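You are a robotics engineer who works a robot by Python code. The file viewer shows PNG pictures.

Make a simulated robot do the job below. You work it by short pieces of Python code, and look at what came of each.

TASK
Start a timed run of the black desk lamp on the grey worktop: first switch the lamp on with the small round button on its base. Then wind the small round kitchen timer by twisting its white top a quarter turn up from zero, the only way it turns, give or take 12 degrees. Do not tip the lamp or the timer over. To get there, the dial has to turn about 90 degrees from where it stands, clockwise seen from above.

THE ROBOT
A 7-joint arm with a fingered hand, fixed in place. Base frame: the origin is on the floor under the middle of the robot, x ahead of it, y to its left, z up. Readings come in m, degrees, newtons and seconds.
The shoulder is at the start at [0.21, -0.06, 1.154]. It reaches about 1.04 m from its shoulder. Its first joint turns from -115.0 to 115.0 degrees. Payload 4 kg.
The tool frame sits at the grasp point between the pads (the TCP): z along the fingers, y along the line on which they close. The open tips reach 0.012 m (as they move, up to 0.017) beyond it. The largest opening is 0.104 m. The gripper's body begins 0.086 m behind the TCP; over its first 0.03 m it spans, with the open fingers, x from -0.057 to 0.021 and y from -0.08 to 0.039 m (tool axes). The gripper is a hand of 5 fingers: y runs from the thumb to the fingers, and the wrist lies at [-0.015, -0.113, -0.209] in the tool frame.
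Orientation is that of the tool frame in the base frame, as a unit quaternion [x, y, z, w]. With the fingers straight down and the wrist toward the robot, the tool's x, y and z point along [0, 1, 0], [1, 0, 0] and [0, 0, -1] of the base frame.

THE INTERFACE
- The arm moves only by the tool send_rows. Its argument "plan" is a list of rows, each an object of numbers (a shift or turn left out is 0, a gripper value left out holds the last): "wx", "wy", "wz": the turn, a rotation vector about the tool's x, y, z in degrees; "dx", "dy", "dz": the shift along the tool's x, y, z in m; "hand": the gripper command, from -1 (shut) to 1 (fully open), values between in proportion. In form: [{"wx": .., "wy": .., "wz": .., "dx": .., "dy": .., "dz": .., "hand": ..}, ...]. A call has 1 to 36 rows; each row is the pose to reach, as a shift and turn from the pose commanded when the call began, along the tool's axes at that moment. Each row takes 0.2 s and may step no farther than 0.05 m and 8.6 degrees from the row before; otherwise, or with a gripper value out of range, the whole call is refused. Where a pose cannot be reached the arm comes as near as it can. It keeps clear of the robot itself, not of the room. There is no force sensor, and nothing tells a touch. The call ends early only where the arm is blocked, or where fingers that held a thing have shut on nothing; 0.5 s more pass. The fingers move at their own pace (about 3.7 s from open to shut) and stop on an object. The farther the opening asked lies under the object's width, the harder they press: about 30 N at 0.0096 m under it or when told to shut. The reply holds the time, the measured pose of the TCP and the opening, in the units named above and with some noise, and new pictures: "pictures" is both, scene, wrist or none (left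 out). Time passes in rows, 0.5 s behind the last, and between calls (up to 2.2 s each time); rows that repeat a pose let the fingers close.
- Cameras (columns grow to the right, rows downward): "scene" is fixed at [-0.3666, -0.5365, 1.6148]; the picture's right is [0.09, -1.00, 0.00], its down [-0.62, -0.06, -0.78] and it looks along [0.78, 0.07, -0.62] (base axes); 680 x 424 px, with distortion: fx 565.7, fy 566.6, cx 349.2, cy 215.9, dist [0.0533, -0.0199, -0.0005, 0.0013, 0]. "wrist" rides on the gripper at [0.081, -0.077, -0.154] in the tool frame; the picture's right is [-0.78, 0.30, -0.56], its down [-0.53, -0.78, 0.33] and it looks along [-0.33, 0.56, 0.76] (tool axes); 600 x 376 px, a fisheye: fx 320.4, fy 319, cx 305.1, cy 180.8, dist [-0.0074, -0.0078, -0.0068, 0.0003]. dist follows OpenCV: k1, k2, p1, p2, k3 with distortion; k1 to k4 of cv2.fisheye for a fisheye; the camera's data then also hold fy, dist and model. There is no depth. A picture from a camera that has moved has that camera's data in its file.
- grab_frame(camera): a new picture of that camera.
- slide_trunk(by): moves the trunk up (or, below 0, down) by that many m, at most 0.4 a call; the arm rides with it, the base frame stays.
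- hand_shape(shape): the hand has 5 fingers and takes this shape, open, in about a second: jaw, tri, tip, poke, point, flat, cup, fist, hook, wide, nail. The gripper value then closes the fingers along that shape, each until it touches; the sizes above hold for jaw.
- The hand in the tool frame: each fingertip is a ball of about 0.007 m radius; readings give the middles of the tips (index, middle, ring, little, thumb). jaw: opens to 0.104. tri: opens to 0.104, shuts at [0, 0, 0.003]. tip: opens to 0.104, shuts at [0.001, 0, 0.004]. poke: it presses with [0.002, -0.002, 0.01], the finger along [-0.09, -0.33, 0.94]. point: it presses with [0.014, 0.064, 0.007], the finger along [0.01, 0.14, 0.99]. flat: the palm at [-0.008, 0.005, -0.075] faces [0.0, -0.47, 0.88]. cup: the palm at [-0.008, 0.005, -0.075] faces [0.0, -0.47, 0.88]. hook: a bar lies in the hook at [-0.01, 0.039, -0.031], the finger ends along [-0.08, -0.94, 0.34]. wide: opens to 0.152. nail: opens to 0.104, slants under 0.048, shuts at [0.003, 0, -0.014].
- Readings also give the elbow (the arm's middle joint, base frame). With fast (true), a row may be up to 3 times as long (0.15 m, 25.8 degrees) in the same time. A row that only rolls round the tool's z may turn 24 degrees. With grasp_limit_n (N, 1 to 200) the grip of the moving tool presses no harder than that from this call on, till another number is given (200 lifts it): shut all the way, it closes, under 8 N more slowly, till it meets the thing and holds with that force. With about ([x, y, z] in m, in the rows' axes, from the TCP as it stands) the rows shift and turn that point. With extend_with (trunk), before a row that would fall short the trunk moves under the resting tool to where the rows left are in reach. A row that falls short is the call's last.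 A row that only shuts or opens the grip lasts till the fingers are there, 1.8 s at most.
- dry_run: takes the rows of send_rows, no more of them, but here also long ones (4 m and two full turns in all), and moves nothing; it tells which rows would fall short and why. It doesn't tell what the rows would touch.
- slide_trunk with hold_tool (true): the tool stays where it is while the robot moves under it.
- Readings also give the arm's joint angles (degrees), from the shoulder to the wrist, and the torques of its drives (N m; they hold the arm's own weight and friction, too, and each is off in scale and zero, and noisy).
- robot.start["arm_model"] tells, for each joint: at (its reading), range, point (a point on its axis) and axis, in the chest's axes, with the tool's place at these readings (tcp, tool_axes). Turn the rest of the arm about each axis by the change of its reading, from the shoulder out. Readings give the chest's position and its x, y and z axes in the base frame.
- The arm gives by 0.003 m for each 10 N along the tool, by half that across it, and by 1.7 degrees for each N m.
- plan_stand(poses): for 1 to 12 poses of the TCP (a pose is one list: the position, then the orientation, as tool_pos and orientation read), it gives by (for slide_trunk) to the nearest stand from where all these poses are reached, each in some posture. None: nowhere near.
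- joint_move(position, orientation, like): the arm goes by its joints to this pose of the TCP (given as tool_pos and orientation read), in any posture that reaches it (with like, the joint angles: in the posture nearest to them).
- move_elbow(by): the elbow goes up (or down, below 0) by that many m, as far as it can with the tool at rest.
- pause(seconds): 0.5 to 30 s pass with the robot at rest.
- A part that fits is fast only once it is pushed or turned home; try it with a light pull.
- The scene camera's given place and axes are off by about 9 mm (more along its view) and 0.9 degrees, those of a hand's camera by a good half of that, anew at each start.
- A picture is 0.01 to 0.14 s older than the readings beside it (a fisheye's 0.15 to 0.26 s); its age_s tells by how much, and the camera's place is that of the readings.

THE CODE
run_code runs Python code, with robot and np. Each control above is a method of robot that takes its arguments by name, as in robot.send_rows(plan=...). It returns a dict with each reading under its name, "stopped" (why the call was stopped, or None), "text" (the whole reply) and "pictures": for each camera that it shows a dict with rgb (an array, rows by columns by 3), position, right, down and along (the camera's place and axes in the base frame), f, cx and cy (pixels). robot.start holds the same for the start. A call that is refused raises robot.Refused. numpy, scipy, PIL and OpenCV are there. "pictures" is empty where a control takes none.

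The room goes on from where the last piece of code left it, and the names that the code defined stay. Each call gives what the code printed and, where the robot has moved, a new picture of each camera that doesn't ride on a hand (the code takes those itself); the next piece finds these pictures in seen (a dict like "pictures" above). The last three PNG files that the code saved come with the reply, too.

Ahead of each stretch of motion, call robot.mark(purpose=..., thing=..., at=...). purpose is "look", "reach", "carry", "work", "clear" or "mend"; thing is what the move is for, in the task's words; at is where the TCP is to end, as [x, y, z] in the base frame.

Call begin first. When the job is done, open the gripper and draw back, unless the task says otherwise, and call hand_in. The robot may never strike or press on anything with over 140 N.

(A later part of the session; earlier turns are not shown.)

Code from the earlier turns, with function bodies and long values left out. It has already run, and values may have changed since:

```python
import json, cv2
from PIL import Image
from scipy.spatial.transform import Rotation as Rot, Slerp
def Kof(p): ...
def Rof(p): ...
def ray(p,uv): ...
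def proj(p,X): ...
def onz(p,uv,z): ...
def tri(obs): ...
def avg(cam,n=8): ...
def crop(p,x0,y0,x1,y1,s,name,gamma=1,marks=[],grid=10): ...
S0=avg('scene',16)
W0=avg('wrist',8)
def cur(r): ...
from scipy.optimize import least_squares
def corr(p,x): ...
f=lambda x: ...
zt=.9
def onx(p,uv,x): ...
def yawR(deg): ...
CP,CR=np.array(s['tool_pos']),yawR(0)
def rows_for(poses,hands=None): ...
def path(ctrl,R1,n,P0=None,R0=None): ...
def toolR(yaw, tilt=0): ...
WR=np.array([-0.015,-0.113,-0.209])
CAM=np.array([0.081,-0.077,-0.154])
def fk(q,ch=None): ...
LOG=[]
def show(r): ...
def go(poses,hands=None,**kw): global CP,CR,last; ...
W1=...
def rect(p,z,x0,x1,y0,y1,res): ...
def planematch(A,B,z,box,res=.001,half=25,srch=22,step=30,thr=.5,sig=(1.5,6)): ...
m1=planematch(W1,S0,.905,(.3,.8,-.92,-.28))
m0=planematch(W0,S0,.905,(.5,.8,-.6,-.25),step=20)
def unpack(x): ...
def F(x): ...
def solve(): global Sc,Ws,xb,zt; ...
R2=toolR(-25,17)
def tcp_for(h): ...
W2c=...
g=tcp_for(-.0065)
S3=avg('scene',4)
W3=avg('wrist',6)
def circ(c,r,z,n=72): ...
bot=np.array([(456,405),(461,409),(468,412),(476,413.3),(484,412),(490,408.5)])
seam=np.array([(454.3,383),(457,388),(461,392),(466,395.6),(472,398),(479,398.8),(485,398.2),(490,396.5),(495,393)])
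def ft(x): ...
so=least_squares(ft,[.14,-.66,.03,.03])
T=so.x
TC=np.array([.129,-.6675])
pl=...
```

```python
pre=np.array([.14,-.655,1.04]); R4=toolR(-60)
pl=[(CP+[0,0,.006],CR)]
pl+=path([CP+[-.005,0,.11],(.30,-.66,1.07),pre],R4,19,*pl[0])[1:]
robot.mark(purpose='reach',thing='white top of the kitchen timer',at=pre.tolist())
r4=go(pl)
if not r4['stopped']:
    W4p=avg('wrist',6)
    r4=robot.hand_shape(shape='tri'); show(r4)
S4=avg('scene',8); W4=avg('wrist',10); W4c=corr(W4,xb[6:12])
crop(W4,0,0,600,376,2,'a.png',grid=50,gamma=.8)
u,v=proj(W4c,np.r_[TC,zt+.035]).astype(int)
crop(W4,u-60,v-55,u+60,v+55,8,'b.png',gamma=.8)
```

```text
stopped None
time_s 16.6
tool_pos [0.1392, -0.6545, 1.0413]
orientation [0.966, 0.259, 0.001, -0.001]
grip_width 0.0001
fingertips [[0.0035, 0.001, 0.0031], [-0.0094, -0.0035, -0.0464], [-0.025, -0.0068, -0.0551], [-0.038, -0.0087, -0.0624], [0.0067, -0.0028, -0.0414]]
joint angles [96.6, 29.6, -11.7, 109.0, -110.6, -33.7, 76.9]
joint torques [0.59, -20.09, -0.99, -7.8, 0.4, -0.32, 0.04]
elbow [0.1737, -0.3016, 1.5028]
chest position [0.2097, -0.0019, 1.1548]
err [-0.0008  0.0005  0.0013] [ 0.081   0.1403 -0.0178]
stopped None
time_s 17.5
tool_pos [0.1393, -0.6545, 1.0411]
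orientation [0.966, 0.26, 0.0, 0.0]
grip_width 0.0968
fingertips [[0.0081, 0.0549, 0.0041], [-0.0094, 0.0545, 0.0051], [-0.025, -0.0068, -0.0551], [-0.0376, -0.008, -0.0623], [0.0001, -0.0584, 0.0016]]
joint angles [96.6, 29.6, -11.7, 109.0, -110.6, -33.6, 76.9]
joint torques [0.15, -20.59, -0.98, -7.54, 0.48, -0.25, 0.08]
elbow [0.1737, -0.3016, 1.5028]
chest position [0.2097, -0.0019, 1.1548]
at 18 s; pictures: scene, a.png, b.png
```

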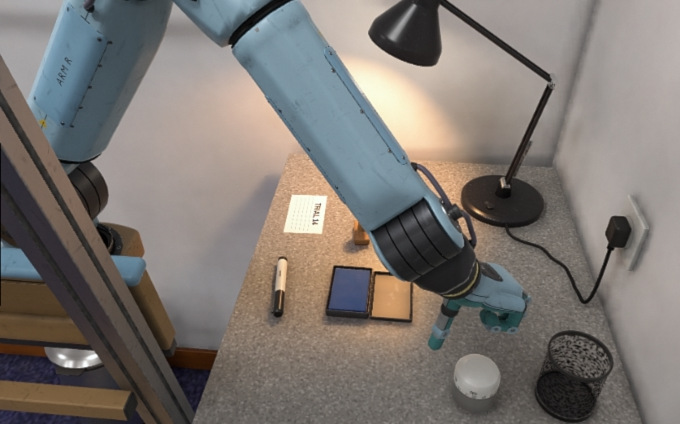

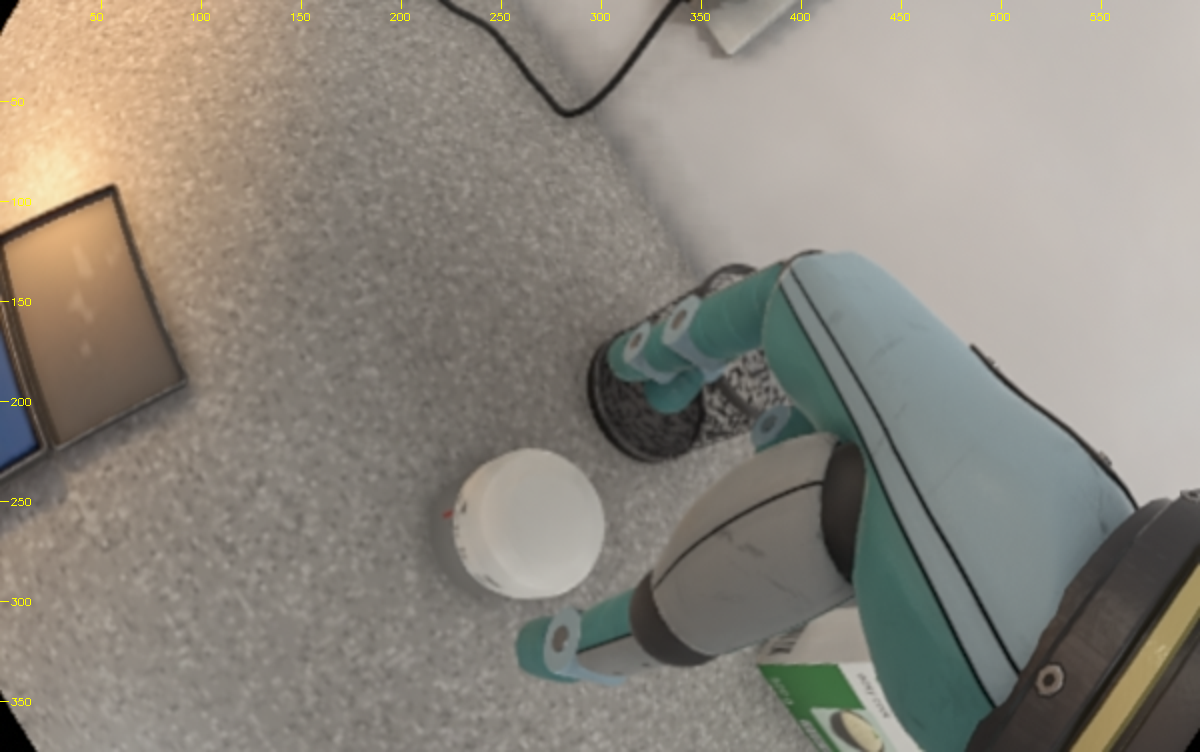

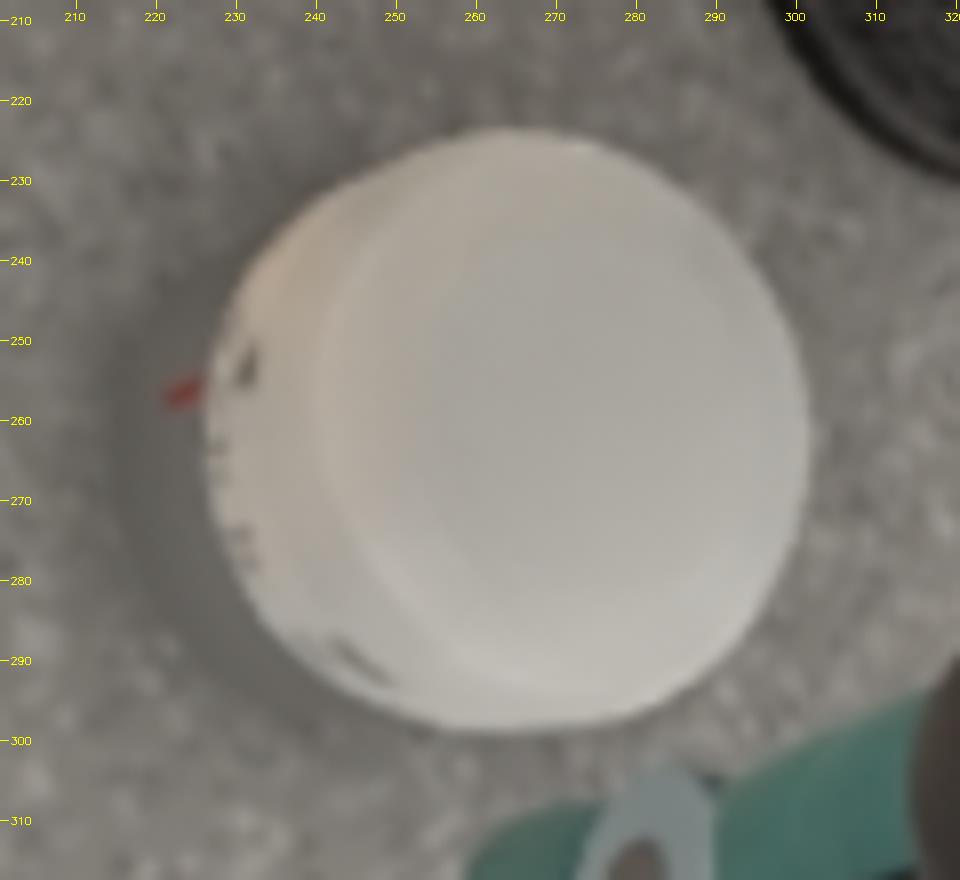

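```python
m4=planematch(W4,S0,.911,(.05,.6,-.92,-.35),srch=28)
print(len(m4)); views=[(W0,m0),(W1,m1),(W4,m4)]
solve(); W4c=Ws[2]
from scipy.spatial import ConvexHull
from scipy.ndimage import map_coordinates
def edgepts(p,c0,r0,r1,angs):
    g=np.asarray(p['rgb'],float).mean(2); out=[]; rr=np.arange(r0,r1,.1)
    for a in np.radians(angs):
        v=map_coordinates(g,[c0[1]+rr*np.sin(a),c0[0]+rr*np.cos(a)],order=3); k=np.argmin(np.gradient(v))
        out.append((c0[0]+rr[k]*np.cos(a),c0[1]+rr[k]*np.sin(a)))
    return np.array(out)
eW=edgepts(W4,(264,261),33,44,np.arange(0,360,8)); eS=edgepts(S0,(477,376),20,28,np.arange(0,360,10))
def sil(p,x,e):
    cx,cy,r,h0,h1,r1=x
    u=proj(p,np.r_[circ((cx,cy),r,zt+h0,120),circ((cx,cy),r1,zt+h1,120)]); H=ConvexHull(u).equations
    return (e@H[:,:2].T+H[:,2]).max(1)
so=least_squares(lambda x:np.r_[sil(W4c,x,eW),sil(Sc,x,eS)],[.129,-.667,.031,.034,.054,.03],x_scale=.01,loss='soft_l1',f_scale=.3); print(so.x,so.fun.std()); T=so.x; TC=T[:2].copy()
print('top',tri([(W4c,(273,259)),(Sc,(478.3,368.8))]))
def unwrap(p,c,r=None,name=None,a0=-90,a1=270):
    r=T[2] if r is None else r
    A,H=np.meshgrid(np.radians(np.arange(a0,a1,1/3)),np.arange(.06,0,-.0003))
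    X=np.c_[c[0]+r*np.cos(A).ravel(),c[1]+r*np.sin(A).ravel(),zt+H.ravel()]
    uv=proj(p,X); d=p['position']-X; uv[d[:,0]*np.cos(A).ravel()+d[:,1]*np.sin(A).ravel()<0]=-9
    uv=uv.reshape(*A.shape,2).astype(np.float32)
    im=np.clip(cv2.remap(np.asarray(p['rgb'],np.float32),uv[...,0],uv[...,1],cv2.INTER_CUBIC)*1.35,0,255).astype(np.uint8)
    for a in range(a0,a1,10):
        cv2.line(im,((a-a0)*3,190),((a-a0)*3,200),(255,255,0),1)
        if a%30==0: cv2.putText(im,str(a),((a-a0)*3-8,185),0,.35,(255,255,0),1)
    return im
U0=np.vstack([unwrap(W4c,TC),unwrap(Sc,TC)]); Image.fromarray(U0).save('a.png')
for z in(0,.05,.1,.15): print('carton',z,onz(W4c,[(379,331),(435,331),(428,303)],zt+z).ravel())
crop(W4,350,280,470,376,8,'b.png')
crop(W4p,0,0,600,376,2,'c.png',grid=50)
```

```text
57
[ 0.009  -0.0065 -0.0078  0.0022  0.0039 -0.0112 -0.006   0.0013 -0.0054 -0.002  -0.0026  0.0036  0.9109] 
 [0.0014 0.0019 0.0014 0.0022 0.0017 0.0022 0.0021 0.0019 0.002  0.0007 0.0008 0.0015 0.0015] 
 [[-0.0005 -0.     -0.0001  0.0001  0.0002 -0.    ]
 [-0.001   0.0007  0.0004 -0.0007 -0.0003  0.0008]
 [ 0.0007 -0.0002 -0.0011  0.0008  0.0001 -0.0008]] rms 0.3076172555556792
(array([ 0.5632, -0.729 ,  0.9356]), [array([ 0.3, -0.2]), array([-0.1,  0.1])])
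(array([ 0.5781, -0.7229,  0.931 ]), [array([-0.,  0.]), array([ 0., -0.])])
(array([ 0.5899, -0.7984,  1.1837]), [array([-0.,  0.]), array([-0., -0.])])
[-0.5404  0.2344 -0.6972  0.1362 -0.2083  0.2222 -0.0773  0.6314 -0.3627 -0.5606]
[ 0.2849 -0.4196]
[0.5343 0.9404]
[-0.1144  0.0147 -1.1607 -1.0843  0.0499  1.4472 -1.0881 -2.897 ]
[ 0.1297 -0.6672  0.0311  0.0355  0.0533  0.0307] 0.5960396442081464
top (array([ 0.1301, -0.6678,  0.9696]), [array([ 0.1, -0.1]), array([-0.1,  0. ])])
carton 0 [-0.0382 -0.7641  0.9109 -0.1283 -0.8534  0.9109 -0.0826 -0.869   0.9109]
carton 0.05 [-0.0006 -0.726   0.9609 -0.0748 -0.7995  0.9609 -0.0372 -0.8124  0.9609]
carton 0.1 [ 0.0369 -0.6879  1.0109 -0.0213 -0.7456  1.0109  0.0082 -0.7557  1.0109]
carton 0.15 [ 0.0744 -0.6498  1.0609  0.0322 -0.6917  1.0609  0.0536 -0.699   1.0609]
at 18 s; pictures: a.png, b.png, c.png
```

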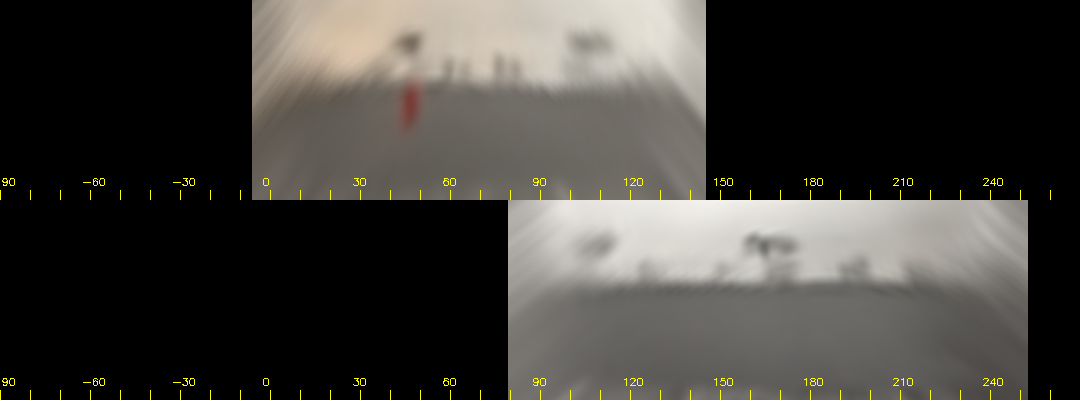

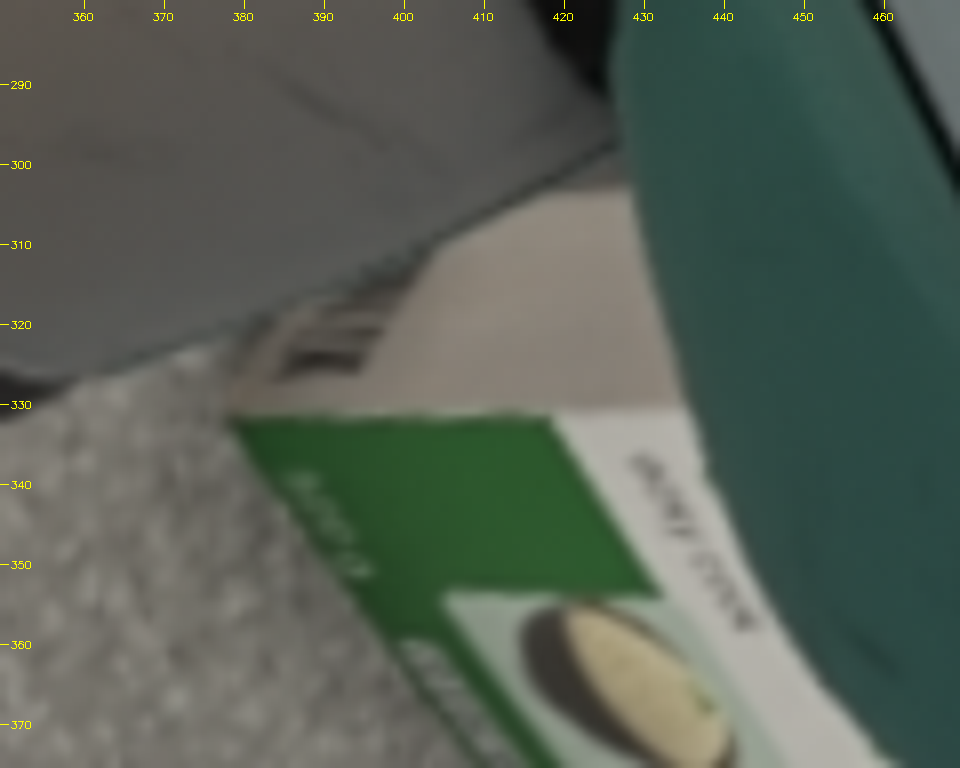

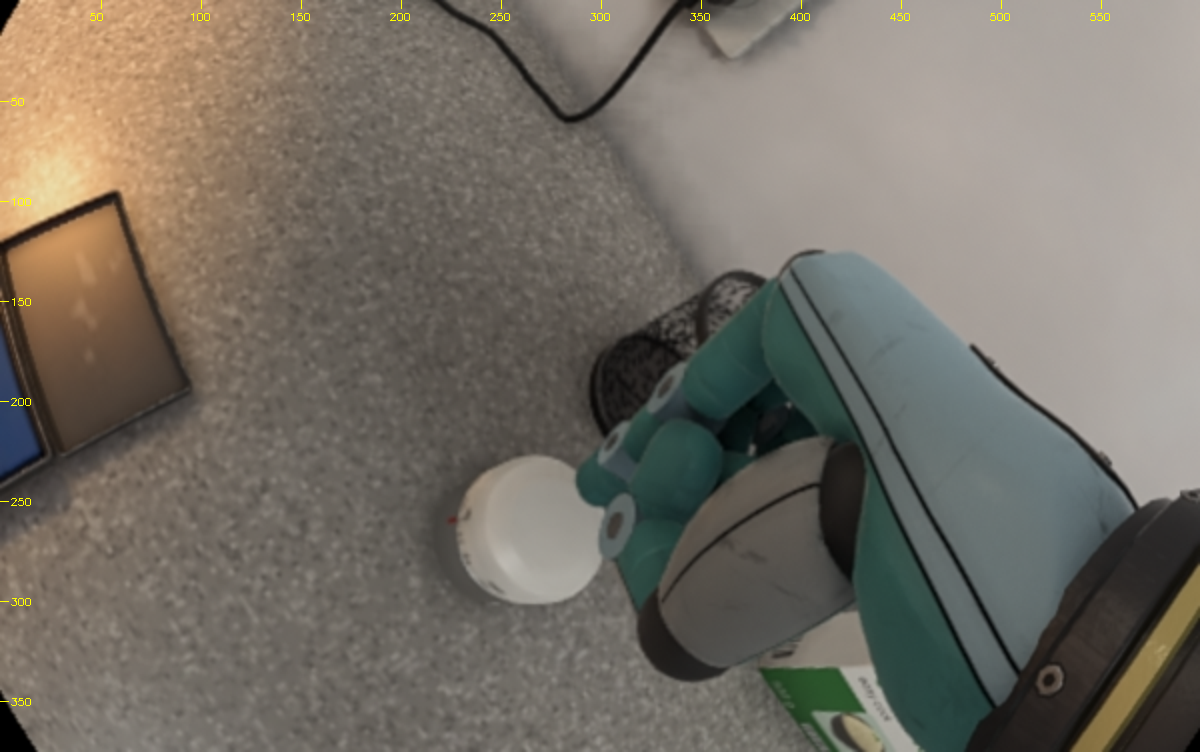

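```python
BIAS=np.array([-.0008,.0005,.0012])
TC=np.array([.1296,-.6673])
G=np.r_[TC,zt+.0505]-BIAS; R5=toolR(-46)
pl=path([G+[0,0,.05],G],R5,9)
robot.mark(purpose='reach',thing='white top of the kitchen timer',at=G.tolist())
r5=go(pl,hands=list(np.linspace(.9,.56,9)))
S5=avg('scene',8); W5=avg('wrist',8); W5c=corr(W5,xb[6:12])
P,R=cur(r5); tips5=P+R.apply(r5['fingertips']); print(tips5-np.r_[TC,zt], np.linalg.norm(tips5[:,:2]-TC,axis=1))
crop(W5,200,130,420,350,4,'a.png',gamma=.8,marks=proj(W5c,np.r_[circ(TC,T[2],zt+.034,36),circ(TC,T[5],zt+T[4],36),tips5[[0,1,4]]]),grid=20)
crop(S5,400,290,600,424,6,'b.png',gamma=.8,marks=proj(Sc,tips5[[0,1,4]]),grid=20)
```

```text
stopped None
time_s 20.0
tool_pos [0.1284, -0.6683, 0.9617]
orientation [0.927, 0.375, 0.0, -0.003]
grip_width 0.0855
fingertips [[0.0084, 0.0483, 0.0052], [-0.0084, 0.0479, 0.0043], [-0.025, -0.0068, -0.0551], [-0.0356, -0.0076, -0.0618], [0.0004, -0.0475, 0.0029]]
joint angles [96.6, 41.5, -15.1, 102.8, -106.2, -43.4, 59.7]
joint torques [0.59, -23.05, -1.79, -6.83, 0.46, -0.54, 0.13]
elbow [0.1632, -0.3668, 1.4479]
chest position [0.2098, -0.0021, 1.1545]
err [-0.002  -0.0005  0.0015] [ 0.3187  0.1288 -0.0497]
[[ 0.0384 -0.0298  0.0454]
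 [ 0.0261 -0.0412  0.0463]
 [-0.0238 -0.0138  0.1059]
 [-0.0319 -0.0206  0.1126]
 [-0.0339  0.0334  0.0482]] [0.0486 0.0488 0.0275 0.038  0.0476]
at 20 s; pictures: scene, a.png, b.png
```

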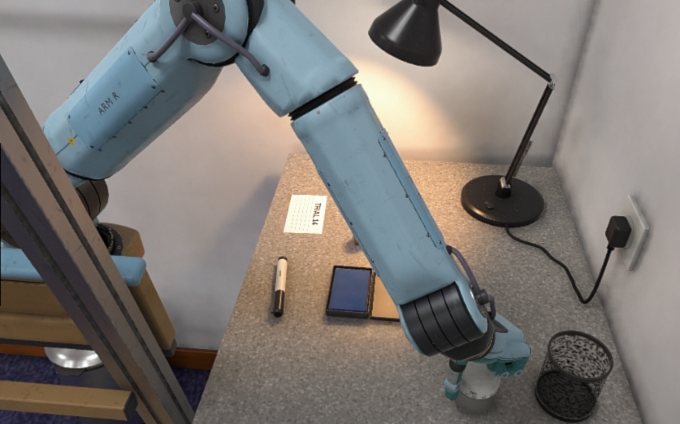

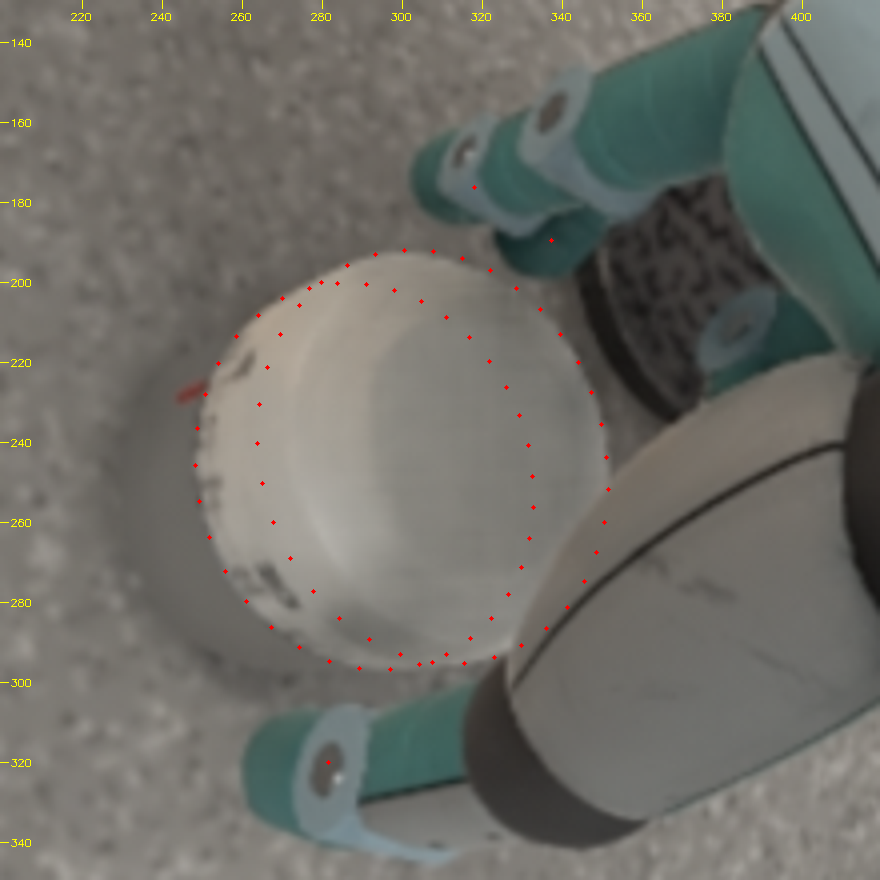

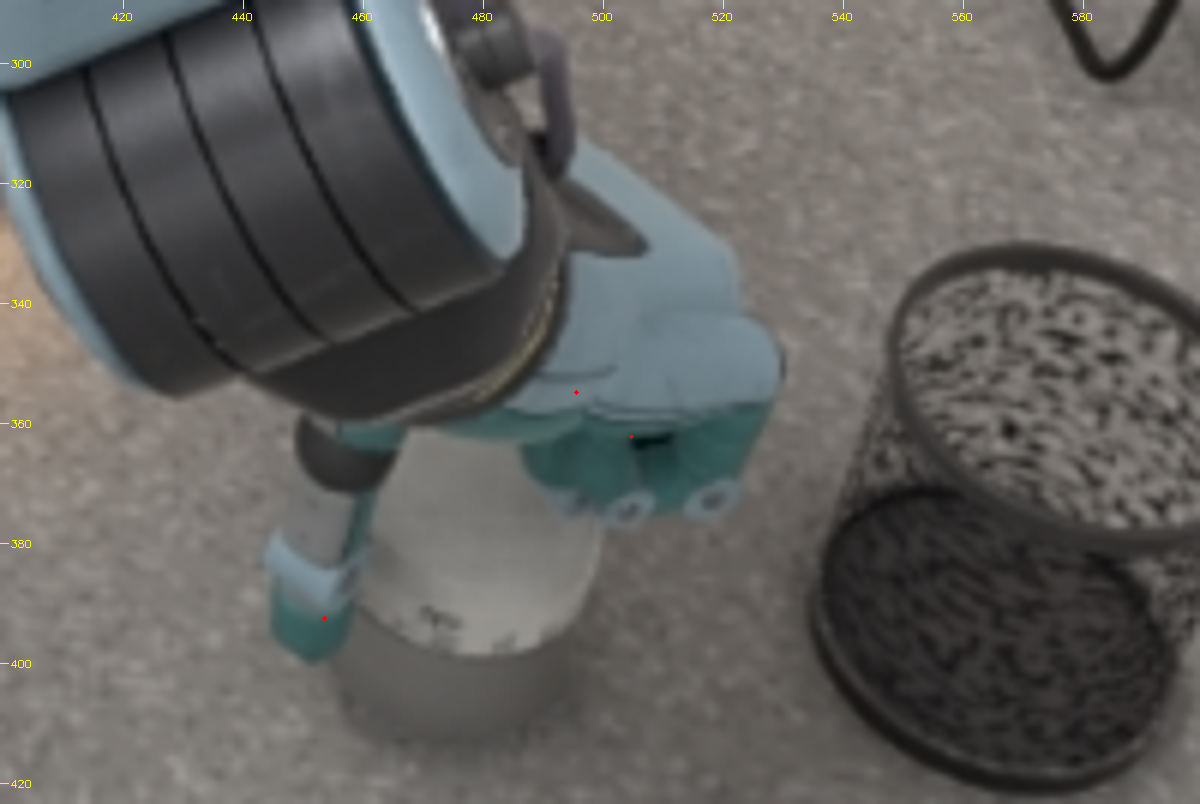

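```python
G=CP+[.001,.0009,-.0003]
robot.mark(purpose='work',thing='white top of the kitchen timer',at=G.tolist())
r6=go([(G,R5),(G,R5)],hands=[.3,-1],grasp_limit_n=15)
def look(r,tag=''):
    global Sx,Wx,Wxc
    Sx=avg('scene',8); Wx=avg('wrist',10); Wxc=corr(Wx,xb[6:12]); Sxc=corr(Sx,xb[:6])
    P,R=cur(r); tp=P+R.apply(r['fingertips']); print((tp-np.r_[TC,zt])[[0,1,4]], np.linalg.norm(tp[[0,1,4],:2]-TC,axis=1))
    y=R.apply([0,1,0]); print('yaw',np.degrees(np.arctan2(y[1],y[0])))
    u,v=proj(Wxc,np.r_[TC,zt+.04]).astype(int)
    crop(Wx,u-100,v-100,u+100,v+100,4,'a.png',gamma=.8,marks=proj(Wxc,np.r_[circ(TC,T[2],zt,24),circ(TC,T[5],zt+T[4],24)]),grid=20)
    crop(Sx,420,320,550,424,7,'b.png',gamma=.8,marks=proj(Sc,circ(TC,T[2],zt,24)),grid=20)
    Image.fromarray(np.vstack([unwrap(W5c,TC),unwrap(Wxc,TC),unwrap(Sxc,TC)])).save('c.png')
    return Wxc,Sxc
V6=look(r6)
```

```text
stopped None
time_s 22.2
tool_pos [0.1289, -0.6663, 0.9612]
orientation [0.927, 0.374, 0.0, -0.003]
grip_width 0.0625
fingertips [[0.0078, 0.0415, 0.0061], [-0.009, 0.0378, 0.0042], [-0.025, -0.0066, -0.0618], [-0.036, -0.0067, -0.069], [0.001, -0.0317, 0.0029]]
joint angles [96.6, 41.4, -15.0, 103.1, -106.0, -43.3, 59.4]
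joint torques [0.05, -23.22, -1.45, -6.6, 0.54, -0.51, 0.09]
elbow [0.1626, -0.3662, 1.4443]
chest position [0.2098, -0.002, 1.1545]
err [-0.0025  0.0006  0.0013] [0.3189 0.1288 0.0566]
[[ 0.0337 -0.0234  0.044 ]
 [ 0.019  -0.0324  0.0459]
 [-0.022   0.0245  0.0476]] [0.041  0.0376 0.0329]
yaw -46.05622108745456
at 22 s; pictures: scene, a.png, b.png, c.png
```

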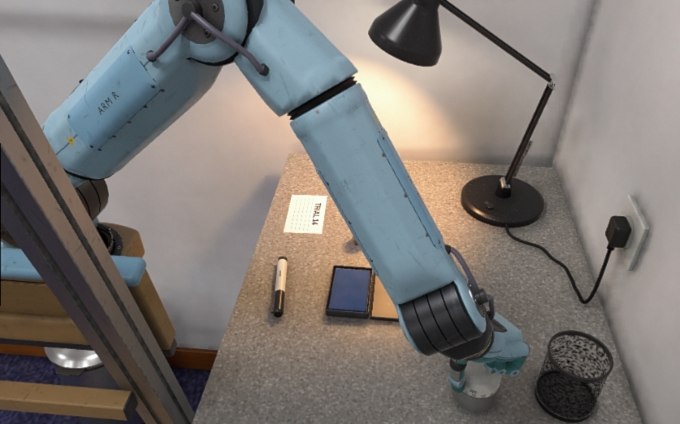

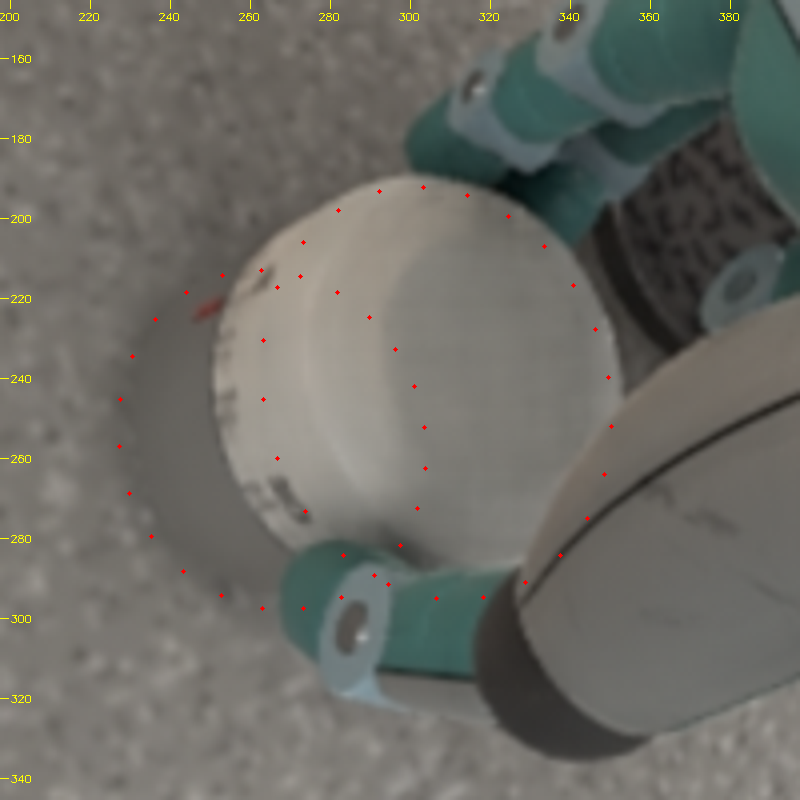

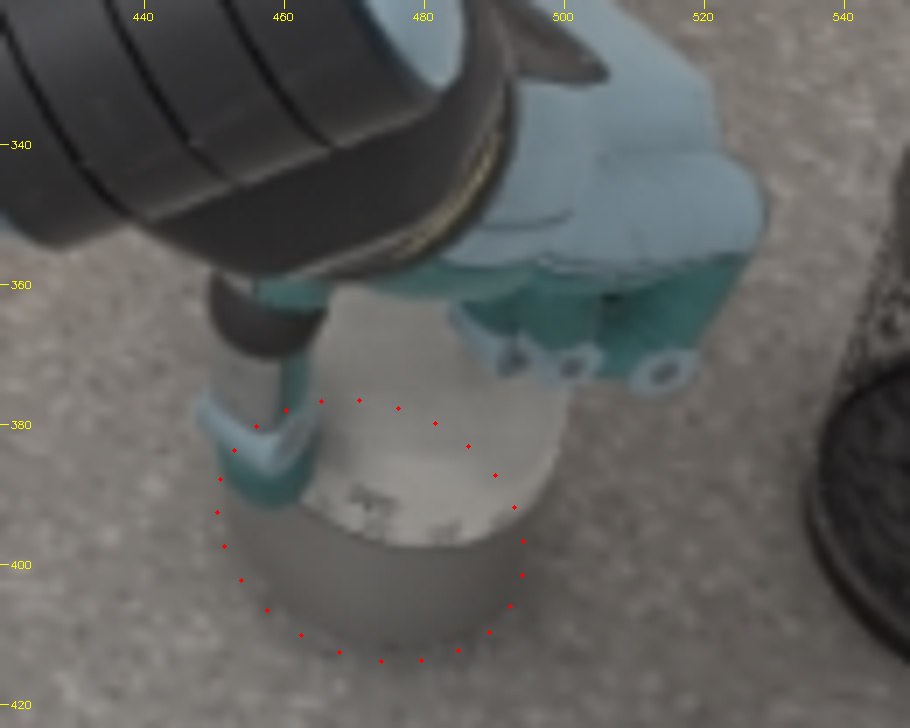

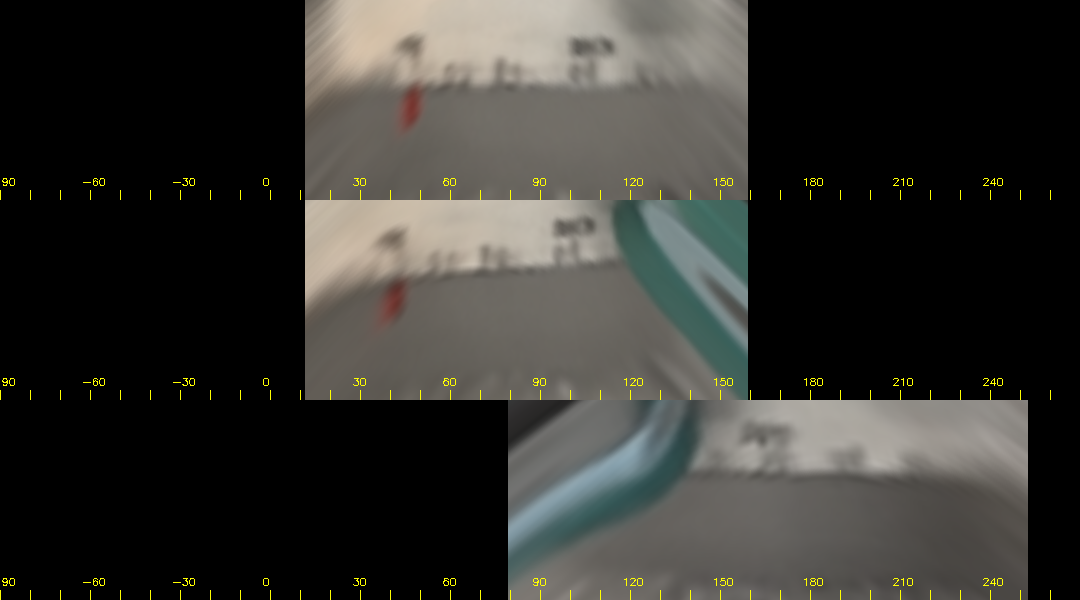

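```python
def fit_timer(pairs,x0=None,shape=None,tilt=True):
    shape=(T[2],.0345,T[4],T[5]) if shape is None else shape
    def model(x):
        r,h0,h1,r1=shape
        X=np.r_[circ((0,0),r,h0-.045,120),circ((0,0),r1,h1-.045,120)]
        return Rot.from_rotvec([x[3],x[4],0]).apply(X)+[x[0],x[1],zt+.045+x[2]]
    def f(x):
        o=[]
        for p,e in pairs:
            H=ConvexHull(proj(p,model(x))).equations; o.append((e@H[:,:2].T+H[:,2]).max(1))
        return np.r_[np.concatenate(o),x[2]*100,x[3:]*(1 if tilt else 1000)]
    so=least_squares(f,np.r_[TC,0,0,0],x_scale=.01,loss='cauchy',f_scale=.4)
    return so.x,np.median(np.abs(so.fun))
def edges_for(p,c):
    X=np.r_[circ(c,T[2],zt+.0345,120),circ(c,T[5],zt+T[4],120)]; u=proj(p,X); H=ConvexHull(u).equations; c0=u.mean(0); out=[]
    rgb=np.asarray(p['rgb'],float)
    for a in range(0,360,6):
        d=np.array([np.cos(np.radians(a)),np.sin(np.radians(a))]); den=H[:,:2]@d; rr=(-(H[:,:2]@c0+H[:,2])/den)[den>1e-6].min()
        e=edgepts(p,c0,rr*.85,rr*1.15,[a])[0]; ok=True
        for k in(-3,3):
            q=np.clip(np.round(e+k*d).astype(int),0,[rgb.shape[1]-1,rgb.shape[0]-1]); col=rgb[q[1],q[0]]
            if col[1]>col[0]*1.08: ok=False
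        if ok: out.append(e)
    return np.array(out)
S5c=corr(S5,xb[:6])
print(fit_timer([(p,edges_for(p,TC)) for p in(W5c,S5c)]))
print(fit_timer([(p,edges_for(p,TC+[.002,-.002])) for p in V6]))
print(np.mean([LOG[-1]['tool_pos']],0),V6[0]['position']-W5c['position'])
```

```text
(array([ 0.1296, -0.6672,  0.0008,  0.018 ,  0.0259]), np.float64(0.2731479518549875))
(array([ 0.1309, -0.6688,  0.0026,  0.0301,  0.0003]), np.float64(0.21534511039868676))
[ 0.1289 -0.6663  0.9612] [-0.     -0.      0.0004]
at 22 s; pictures: none, as the robot has not moved
```

```python
OFF=np.array([0,.003,0]); AX=CP+CR.apply(OFF)
def tw(a,dz):
    r=toolR(-46-a); return (AX+[0,0,-dz]-r.apply(OFF),r)
pl=[tw(0,.002),tw(0,.0042)]+[tw(a,.0045) for a in(2,7,13,19,25,30)]
robot.mark(purpose='work',thing='white top of the kitchen timer',at=tw(90,.0045)[0].tolist())
r7=go(pl)
V7=look(r7)
print(fit_timer([(p,edges_for(p,TC+[.002,-.002])) for p in V7]))
```

```text
stopped None
time_s 24.5
tool_pos [0.1311, -0.6661, 0.9595]
orientation [0.992, 0.123, 0.002, 0.001]
grip_width 0.0626
fingertips [[0.0078, 0.0415, 0.0061], [-0.009, 0.0378, 0.0042], [-0.0257, -0.0042, -0.0653], [-0.0367, -0.0061, -0.0703], [-0.0006, -0.032, 0.0027]]
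joint angles [92.2, 37.4, -14.7, 112.4, -79.9, -24.3, 61.5]
joint torques [0.58, -18.33, -2.3, -4.1, 0.16, 0.24, 0.0]
elbow [0.1889, -0.3488, 1.4704]
chest position [0.2098, -0.0017, 1.1545]
err [-0.0017  0.      0.0041] [-0.1417  0.2136 -0.1363]
[[ 0.0192 -0.0371  0.0427]
 [ 0.002  -0.0377  0.0445]
 [-0.0069  0.0321  0.0459]] [0.0418 0.0377 0.0328]
yaw -75.86398433385912
(array([ 0.1317, -0.6682,  0.0002,  0.0122,  0.021 ]), np.float64(0.16220620914083383))
at 24 s; pictures: scene, a.png, b.png, c.png
```

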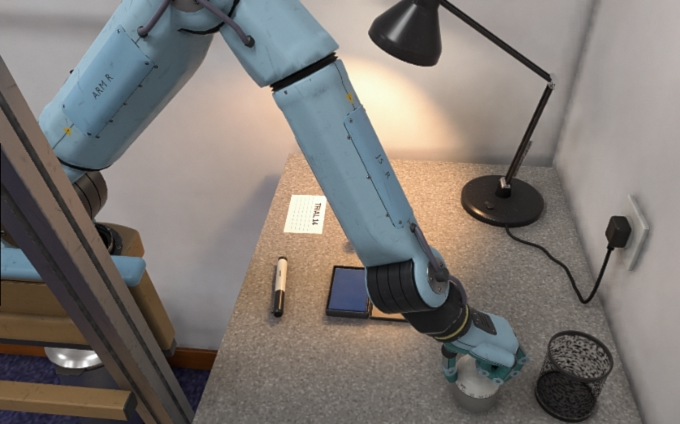

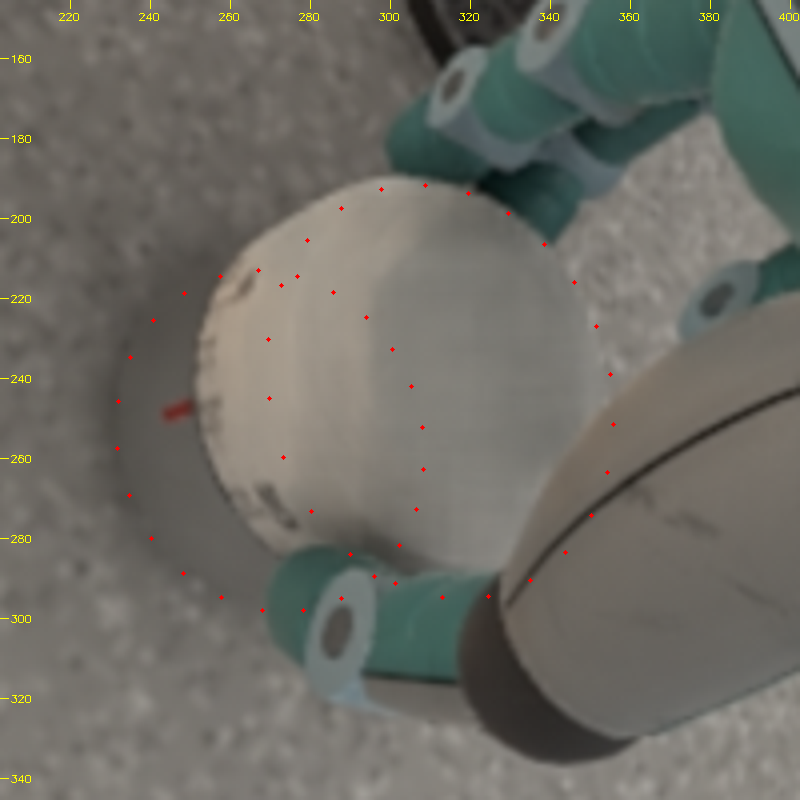

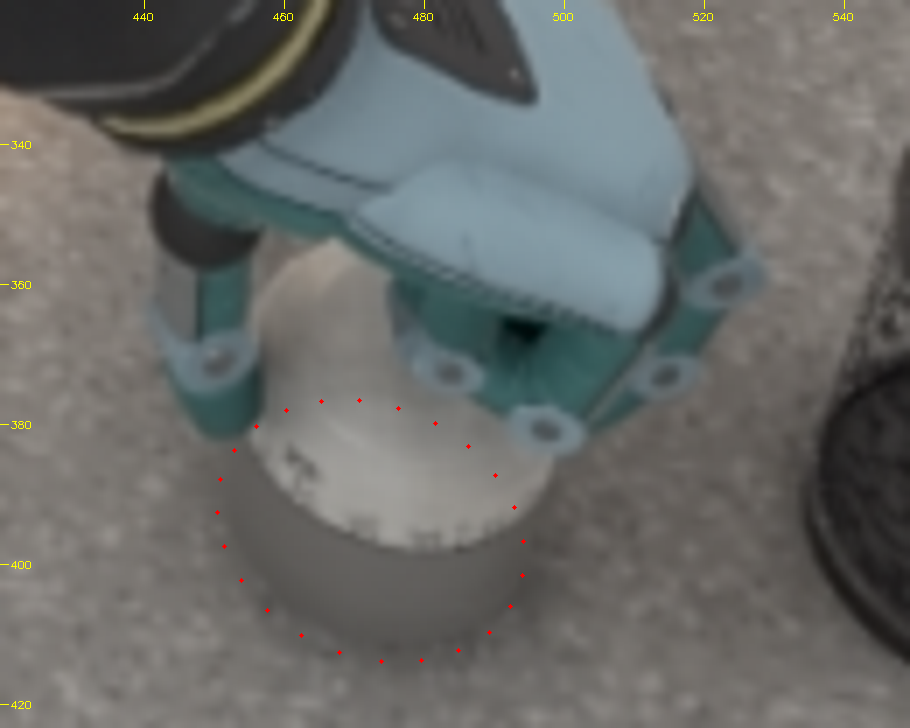

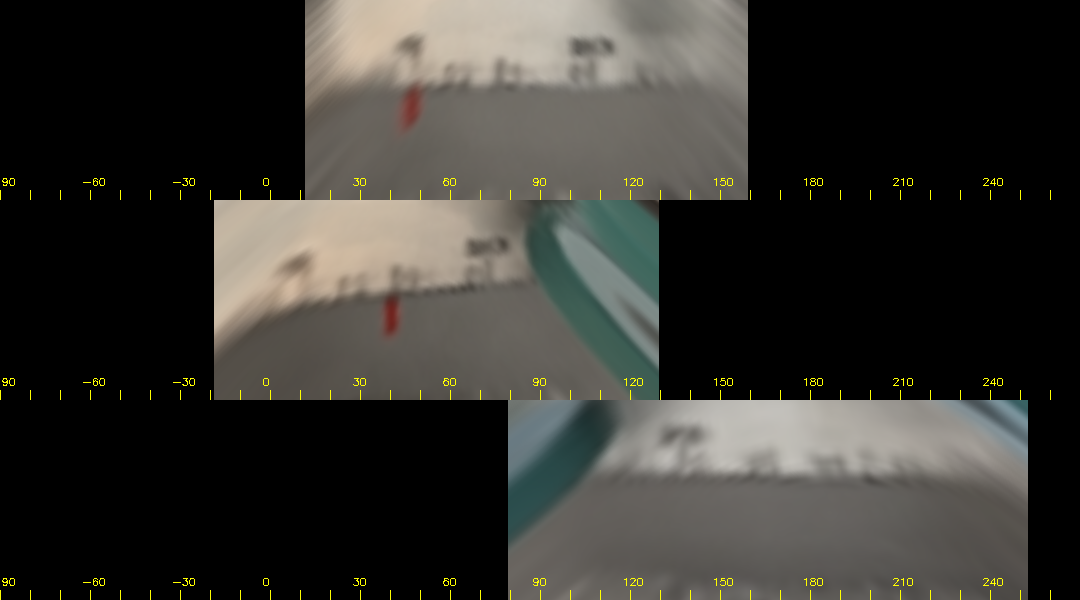

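```python
pl=[tw(a,.0045) for a in(33,39,46,53,60,67,74,81,86.5,90.5,92.5)]
t=robot.dry_run(plan=rows_for(pl))['text']; print(t)
if t.startswith('every'):
    r8=go(pl)
    TC=np.array([.1317,-.6685])
    V8=look(r8)
    print(fit_timer([(p,edges_for(p,TC)) for p in V8]))
```

```text
every row is in reach
fingertips at the last pose, as now bent (base frame): [[0.109, -0.7, 0.95], [0.1, -0.685, 0.952], [0.121, -0.645, 1.021], [0.114, -0.635, 1.026], [0.158, -0.645, 0.953]]
stopped None
time_s 27.1
tool_pos [0.1336, -0.6668, 0.9608]
orientation [0.912, -0.41, -0.001, 0.001]
grip_width 0.0624
fingertips [[0.0078, 0.0415, 0.0061], [-0.009, 0.0378, 0.0042], [-0.0257, -0.0042, -0.0653], [-0.0367, -0.0061, -0.0703], [0.0013, -0.0324, 0.0033]]
joint angles [61.0, 43.7, -38.7, 111.3, -22.4, 8.3, 74.5]
joint torques [-0.17, -17.59, -4.18, -2.72, 0.03, 0.48, 0.03]
elbow [0.3401, -0.347, 1.4394]
chest position [0.21, -0.0019, 1.1544]
err [-0.0021  0.0003  0.0054] [-0.1516 -0.0574 -0.0863]
[[-0.024  -0.0317  0.044 ]
 [-0.0324 -0.0167  0.0459]
 [ 0.027   0.0222  0.0466]] [0.0397 0.0364 0.035 ]
yaw -138.41361189960432
(array([ 0.1313, -0.6685, -0.0013, -0.0174,  0.0603]), np.float64(0.2992969697475303))
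at 27 s; pictures: scene, a.png, b.png, c.png
```

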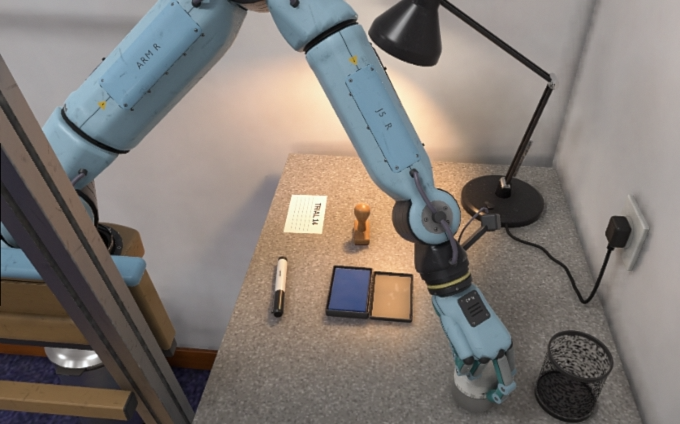

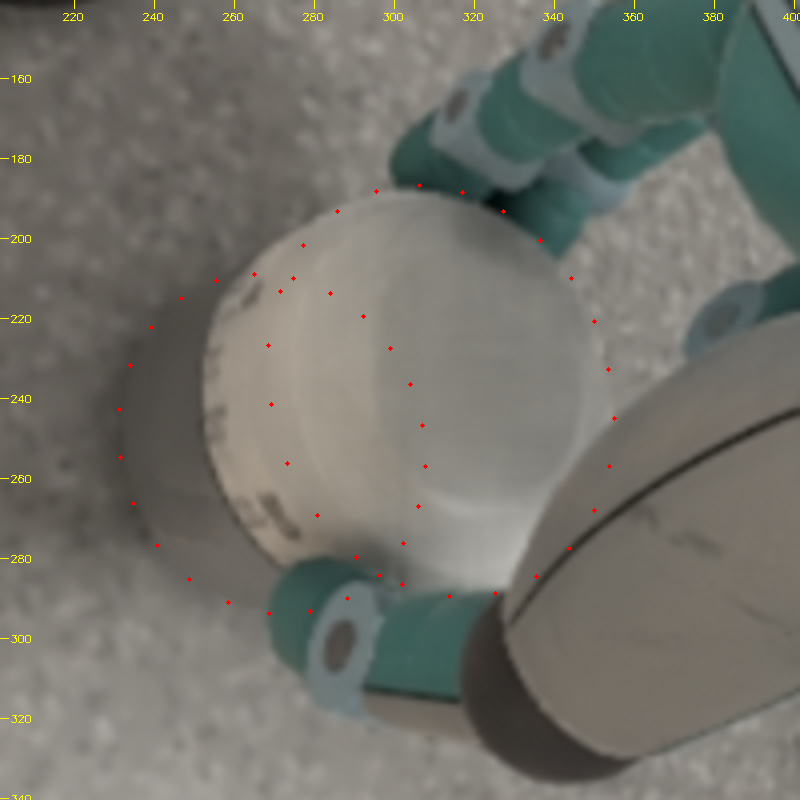

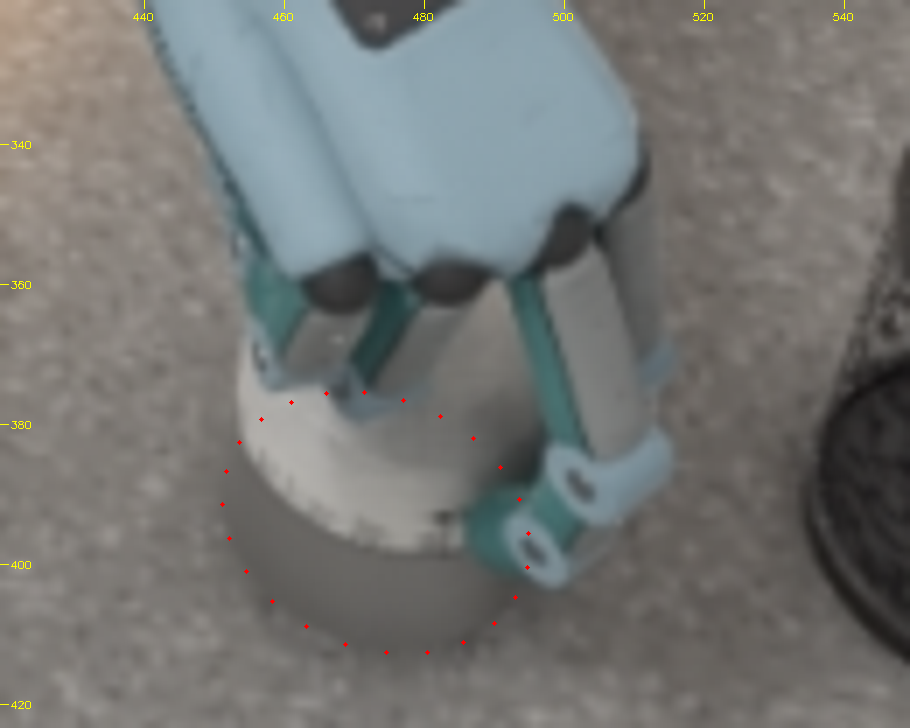

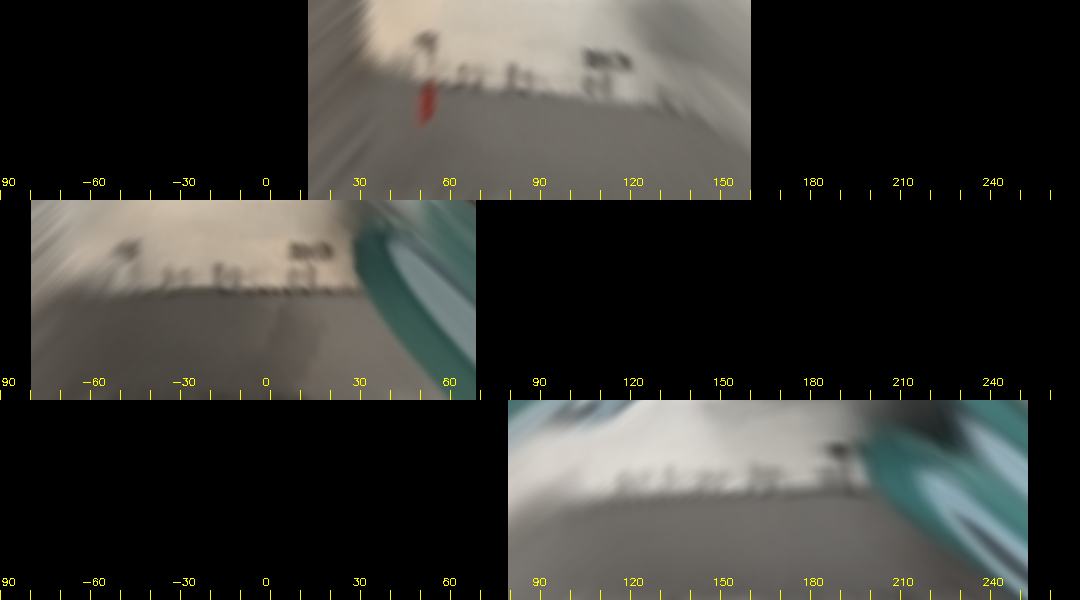

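```python
pl=[tw(92.5,.003),tw(92.5,.0015),tw(92.5,.0005),tw(92.5,.0005)]
robot.mark(purpose='clear',thing='white top of the kitchen timer',at=pl[-1][0].tolist())
r9=go(pl,hands=[.3,.5,.7,.8])
V9=look(r9)
print(fit_timer([(p,edges_for(p,TC)) for p in V9]))
```

```text
stopped None
time_s 28.9
tool_pos [0.1348, -0.6662, 0.9608]
orientation [0.912, -0.411, -0.001, -0.001]
grip_width 0.0964
fingertips [[0.0083, 0.0582, 0.0032], [-0.0095, 0.054, 0.0042], [-0.0251, -0.0074, -0.0561], [-0.0367, -0.0086, -0.0618], [0.0002, -0.0549, 0.0029]]
joint angles [61.2, 43.5, -38.4, 111.2, -22.3, 8.8, 74.3]
joint torques [0.06, -21.04, -5.76, -5.64, -0.12, -0.26, 0.08]
elbow [0.3388, -0.3439, 1.4395]
chest position [0.21, -0.002, 1.1544]
err [-0.0009  0.0009  0.0014] [ 0.0574 -0.1515  0.0182]
[[-0.035  -0.0425  0.0467]
 [-0.0437 -0.0263  0.0457]
 [ 0.0444  0.0385  0.0471]] [0.055  0.051  0.0588]
yaw -138.51824475905525
(array([ 0.1313, -0.669 , -0.0009, -0.0033,  0.058 ]), np.float64(0.7831031539246283))
at 29 s; pictures: scene, a.png, b.png, c.png
```

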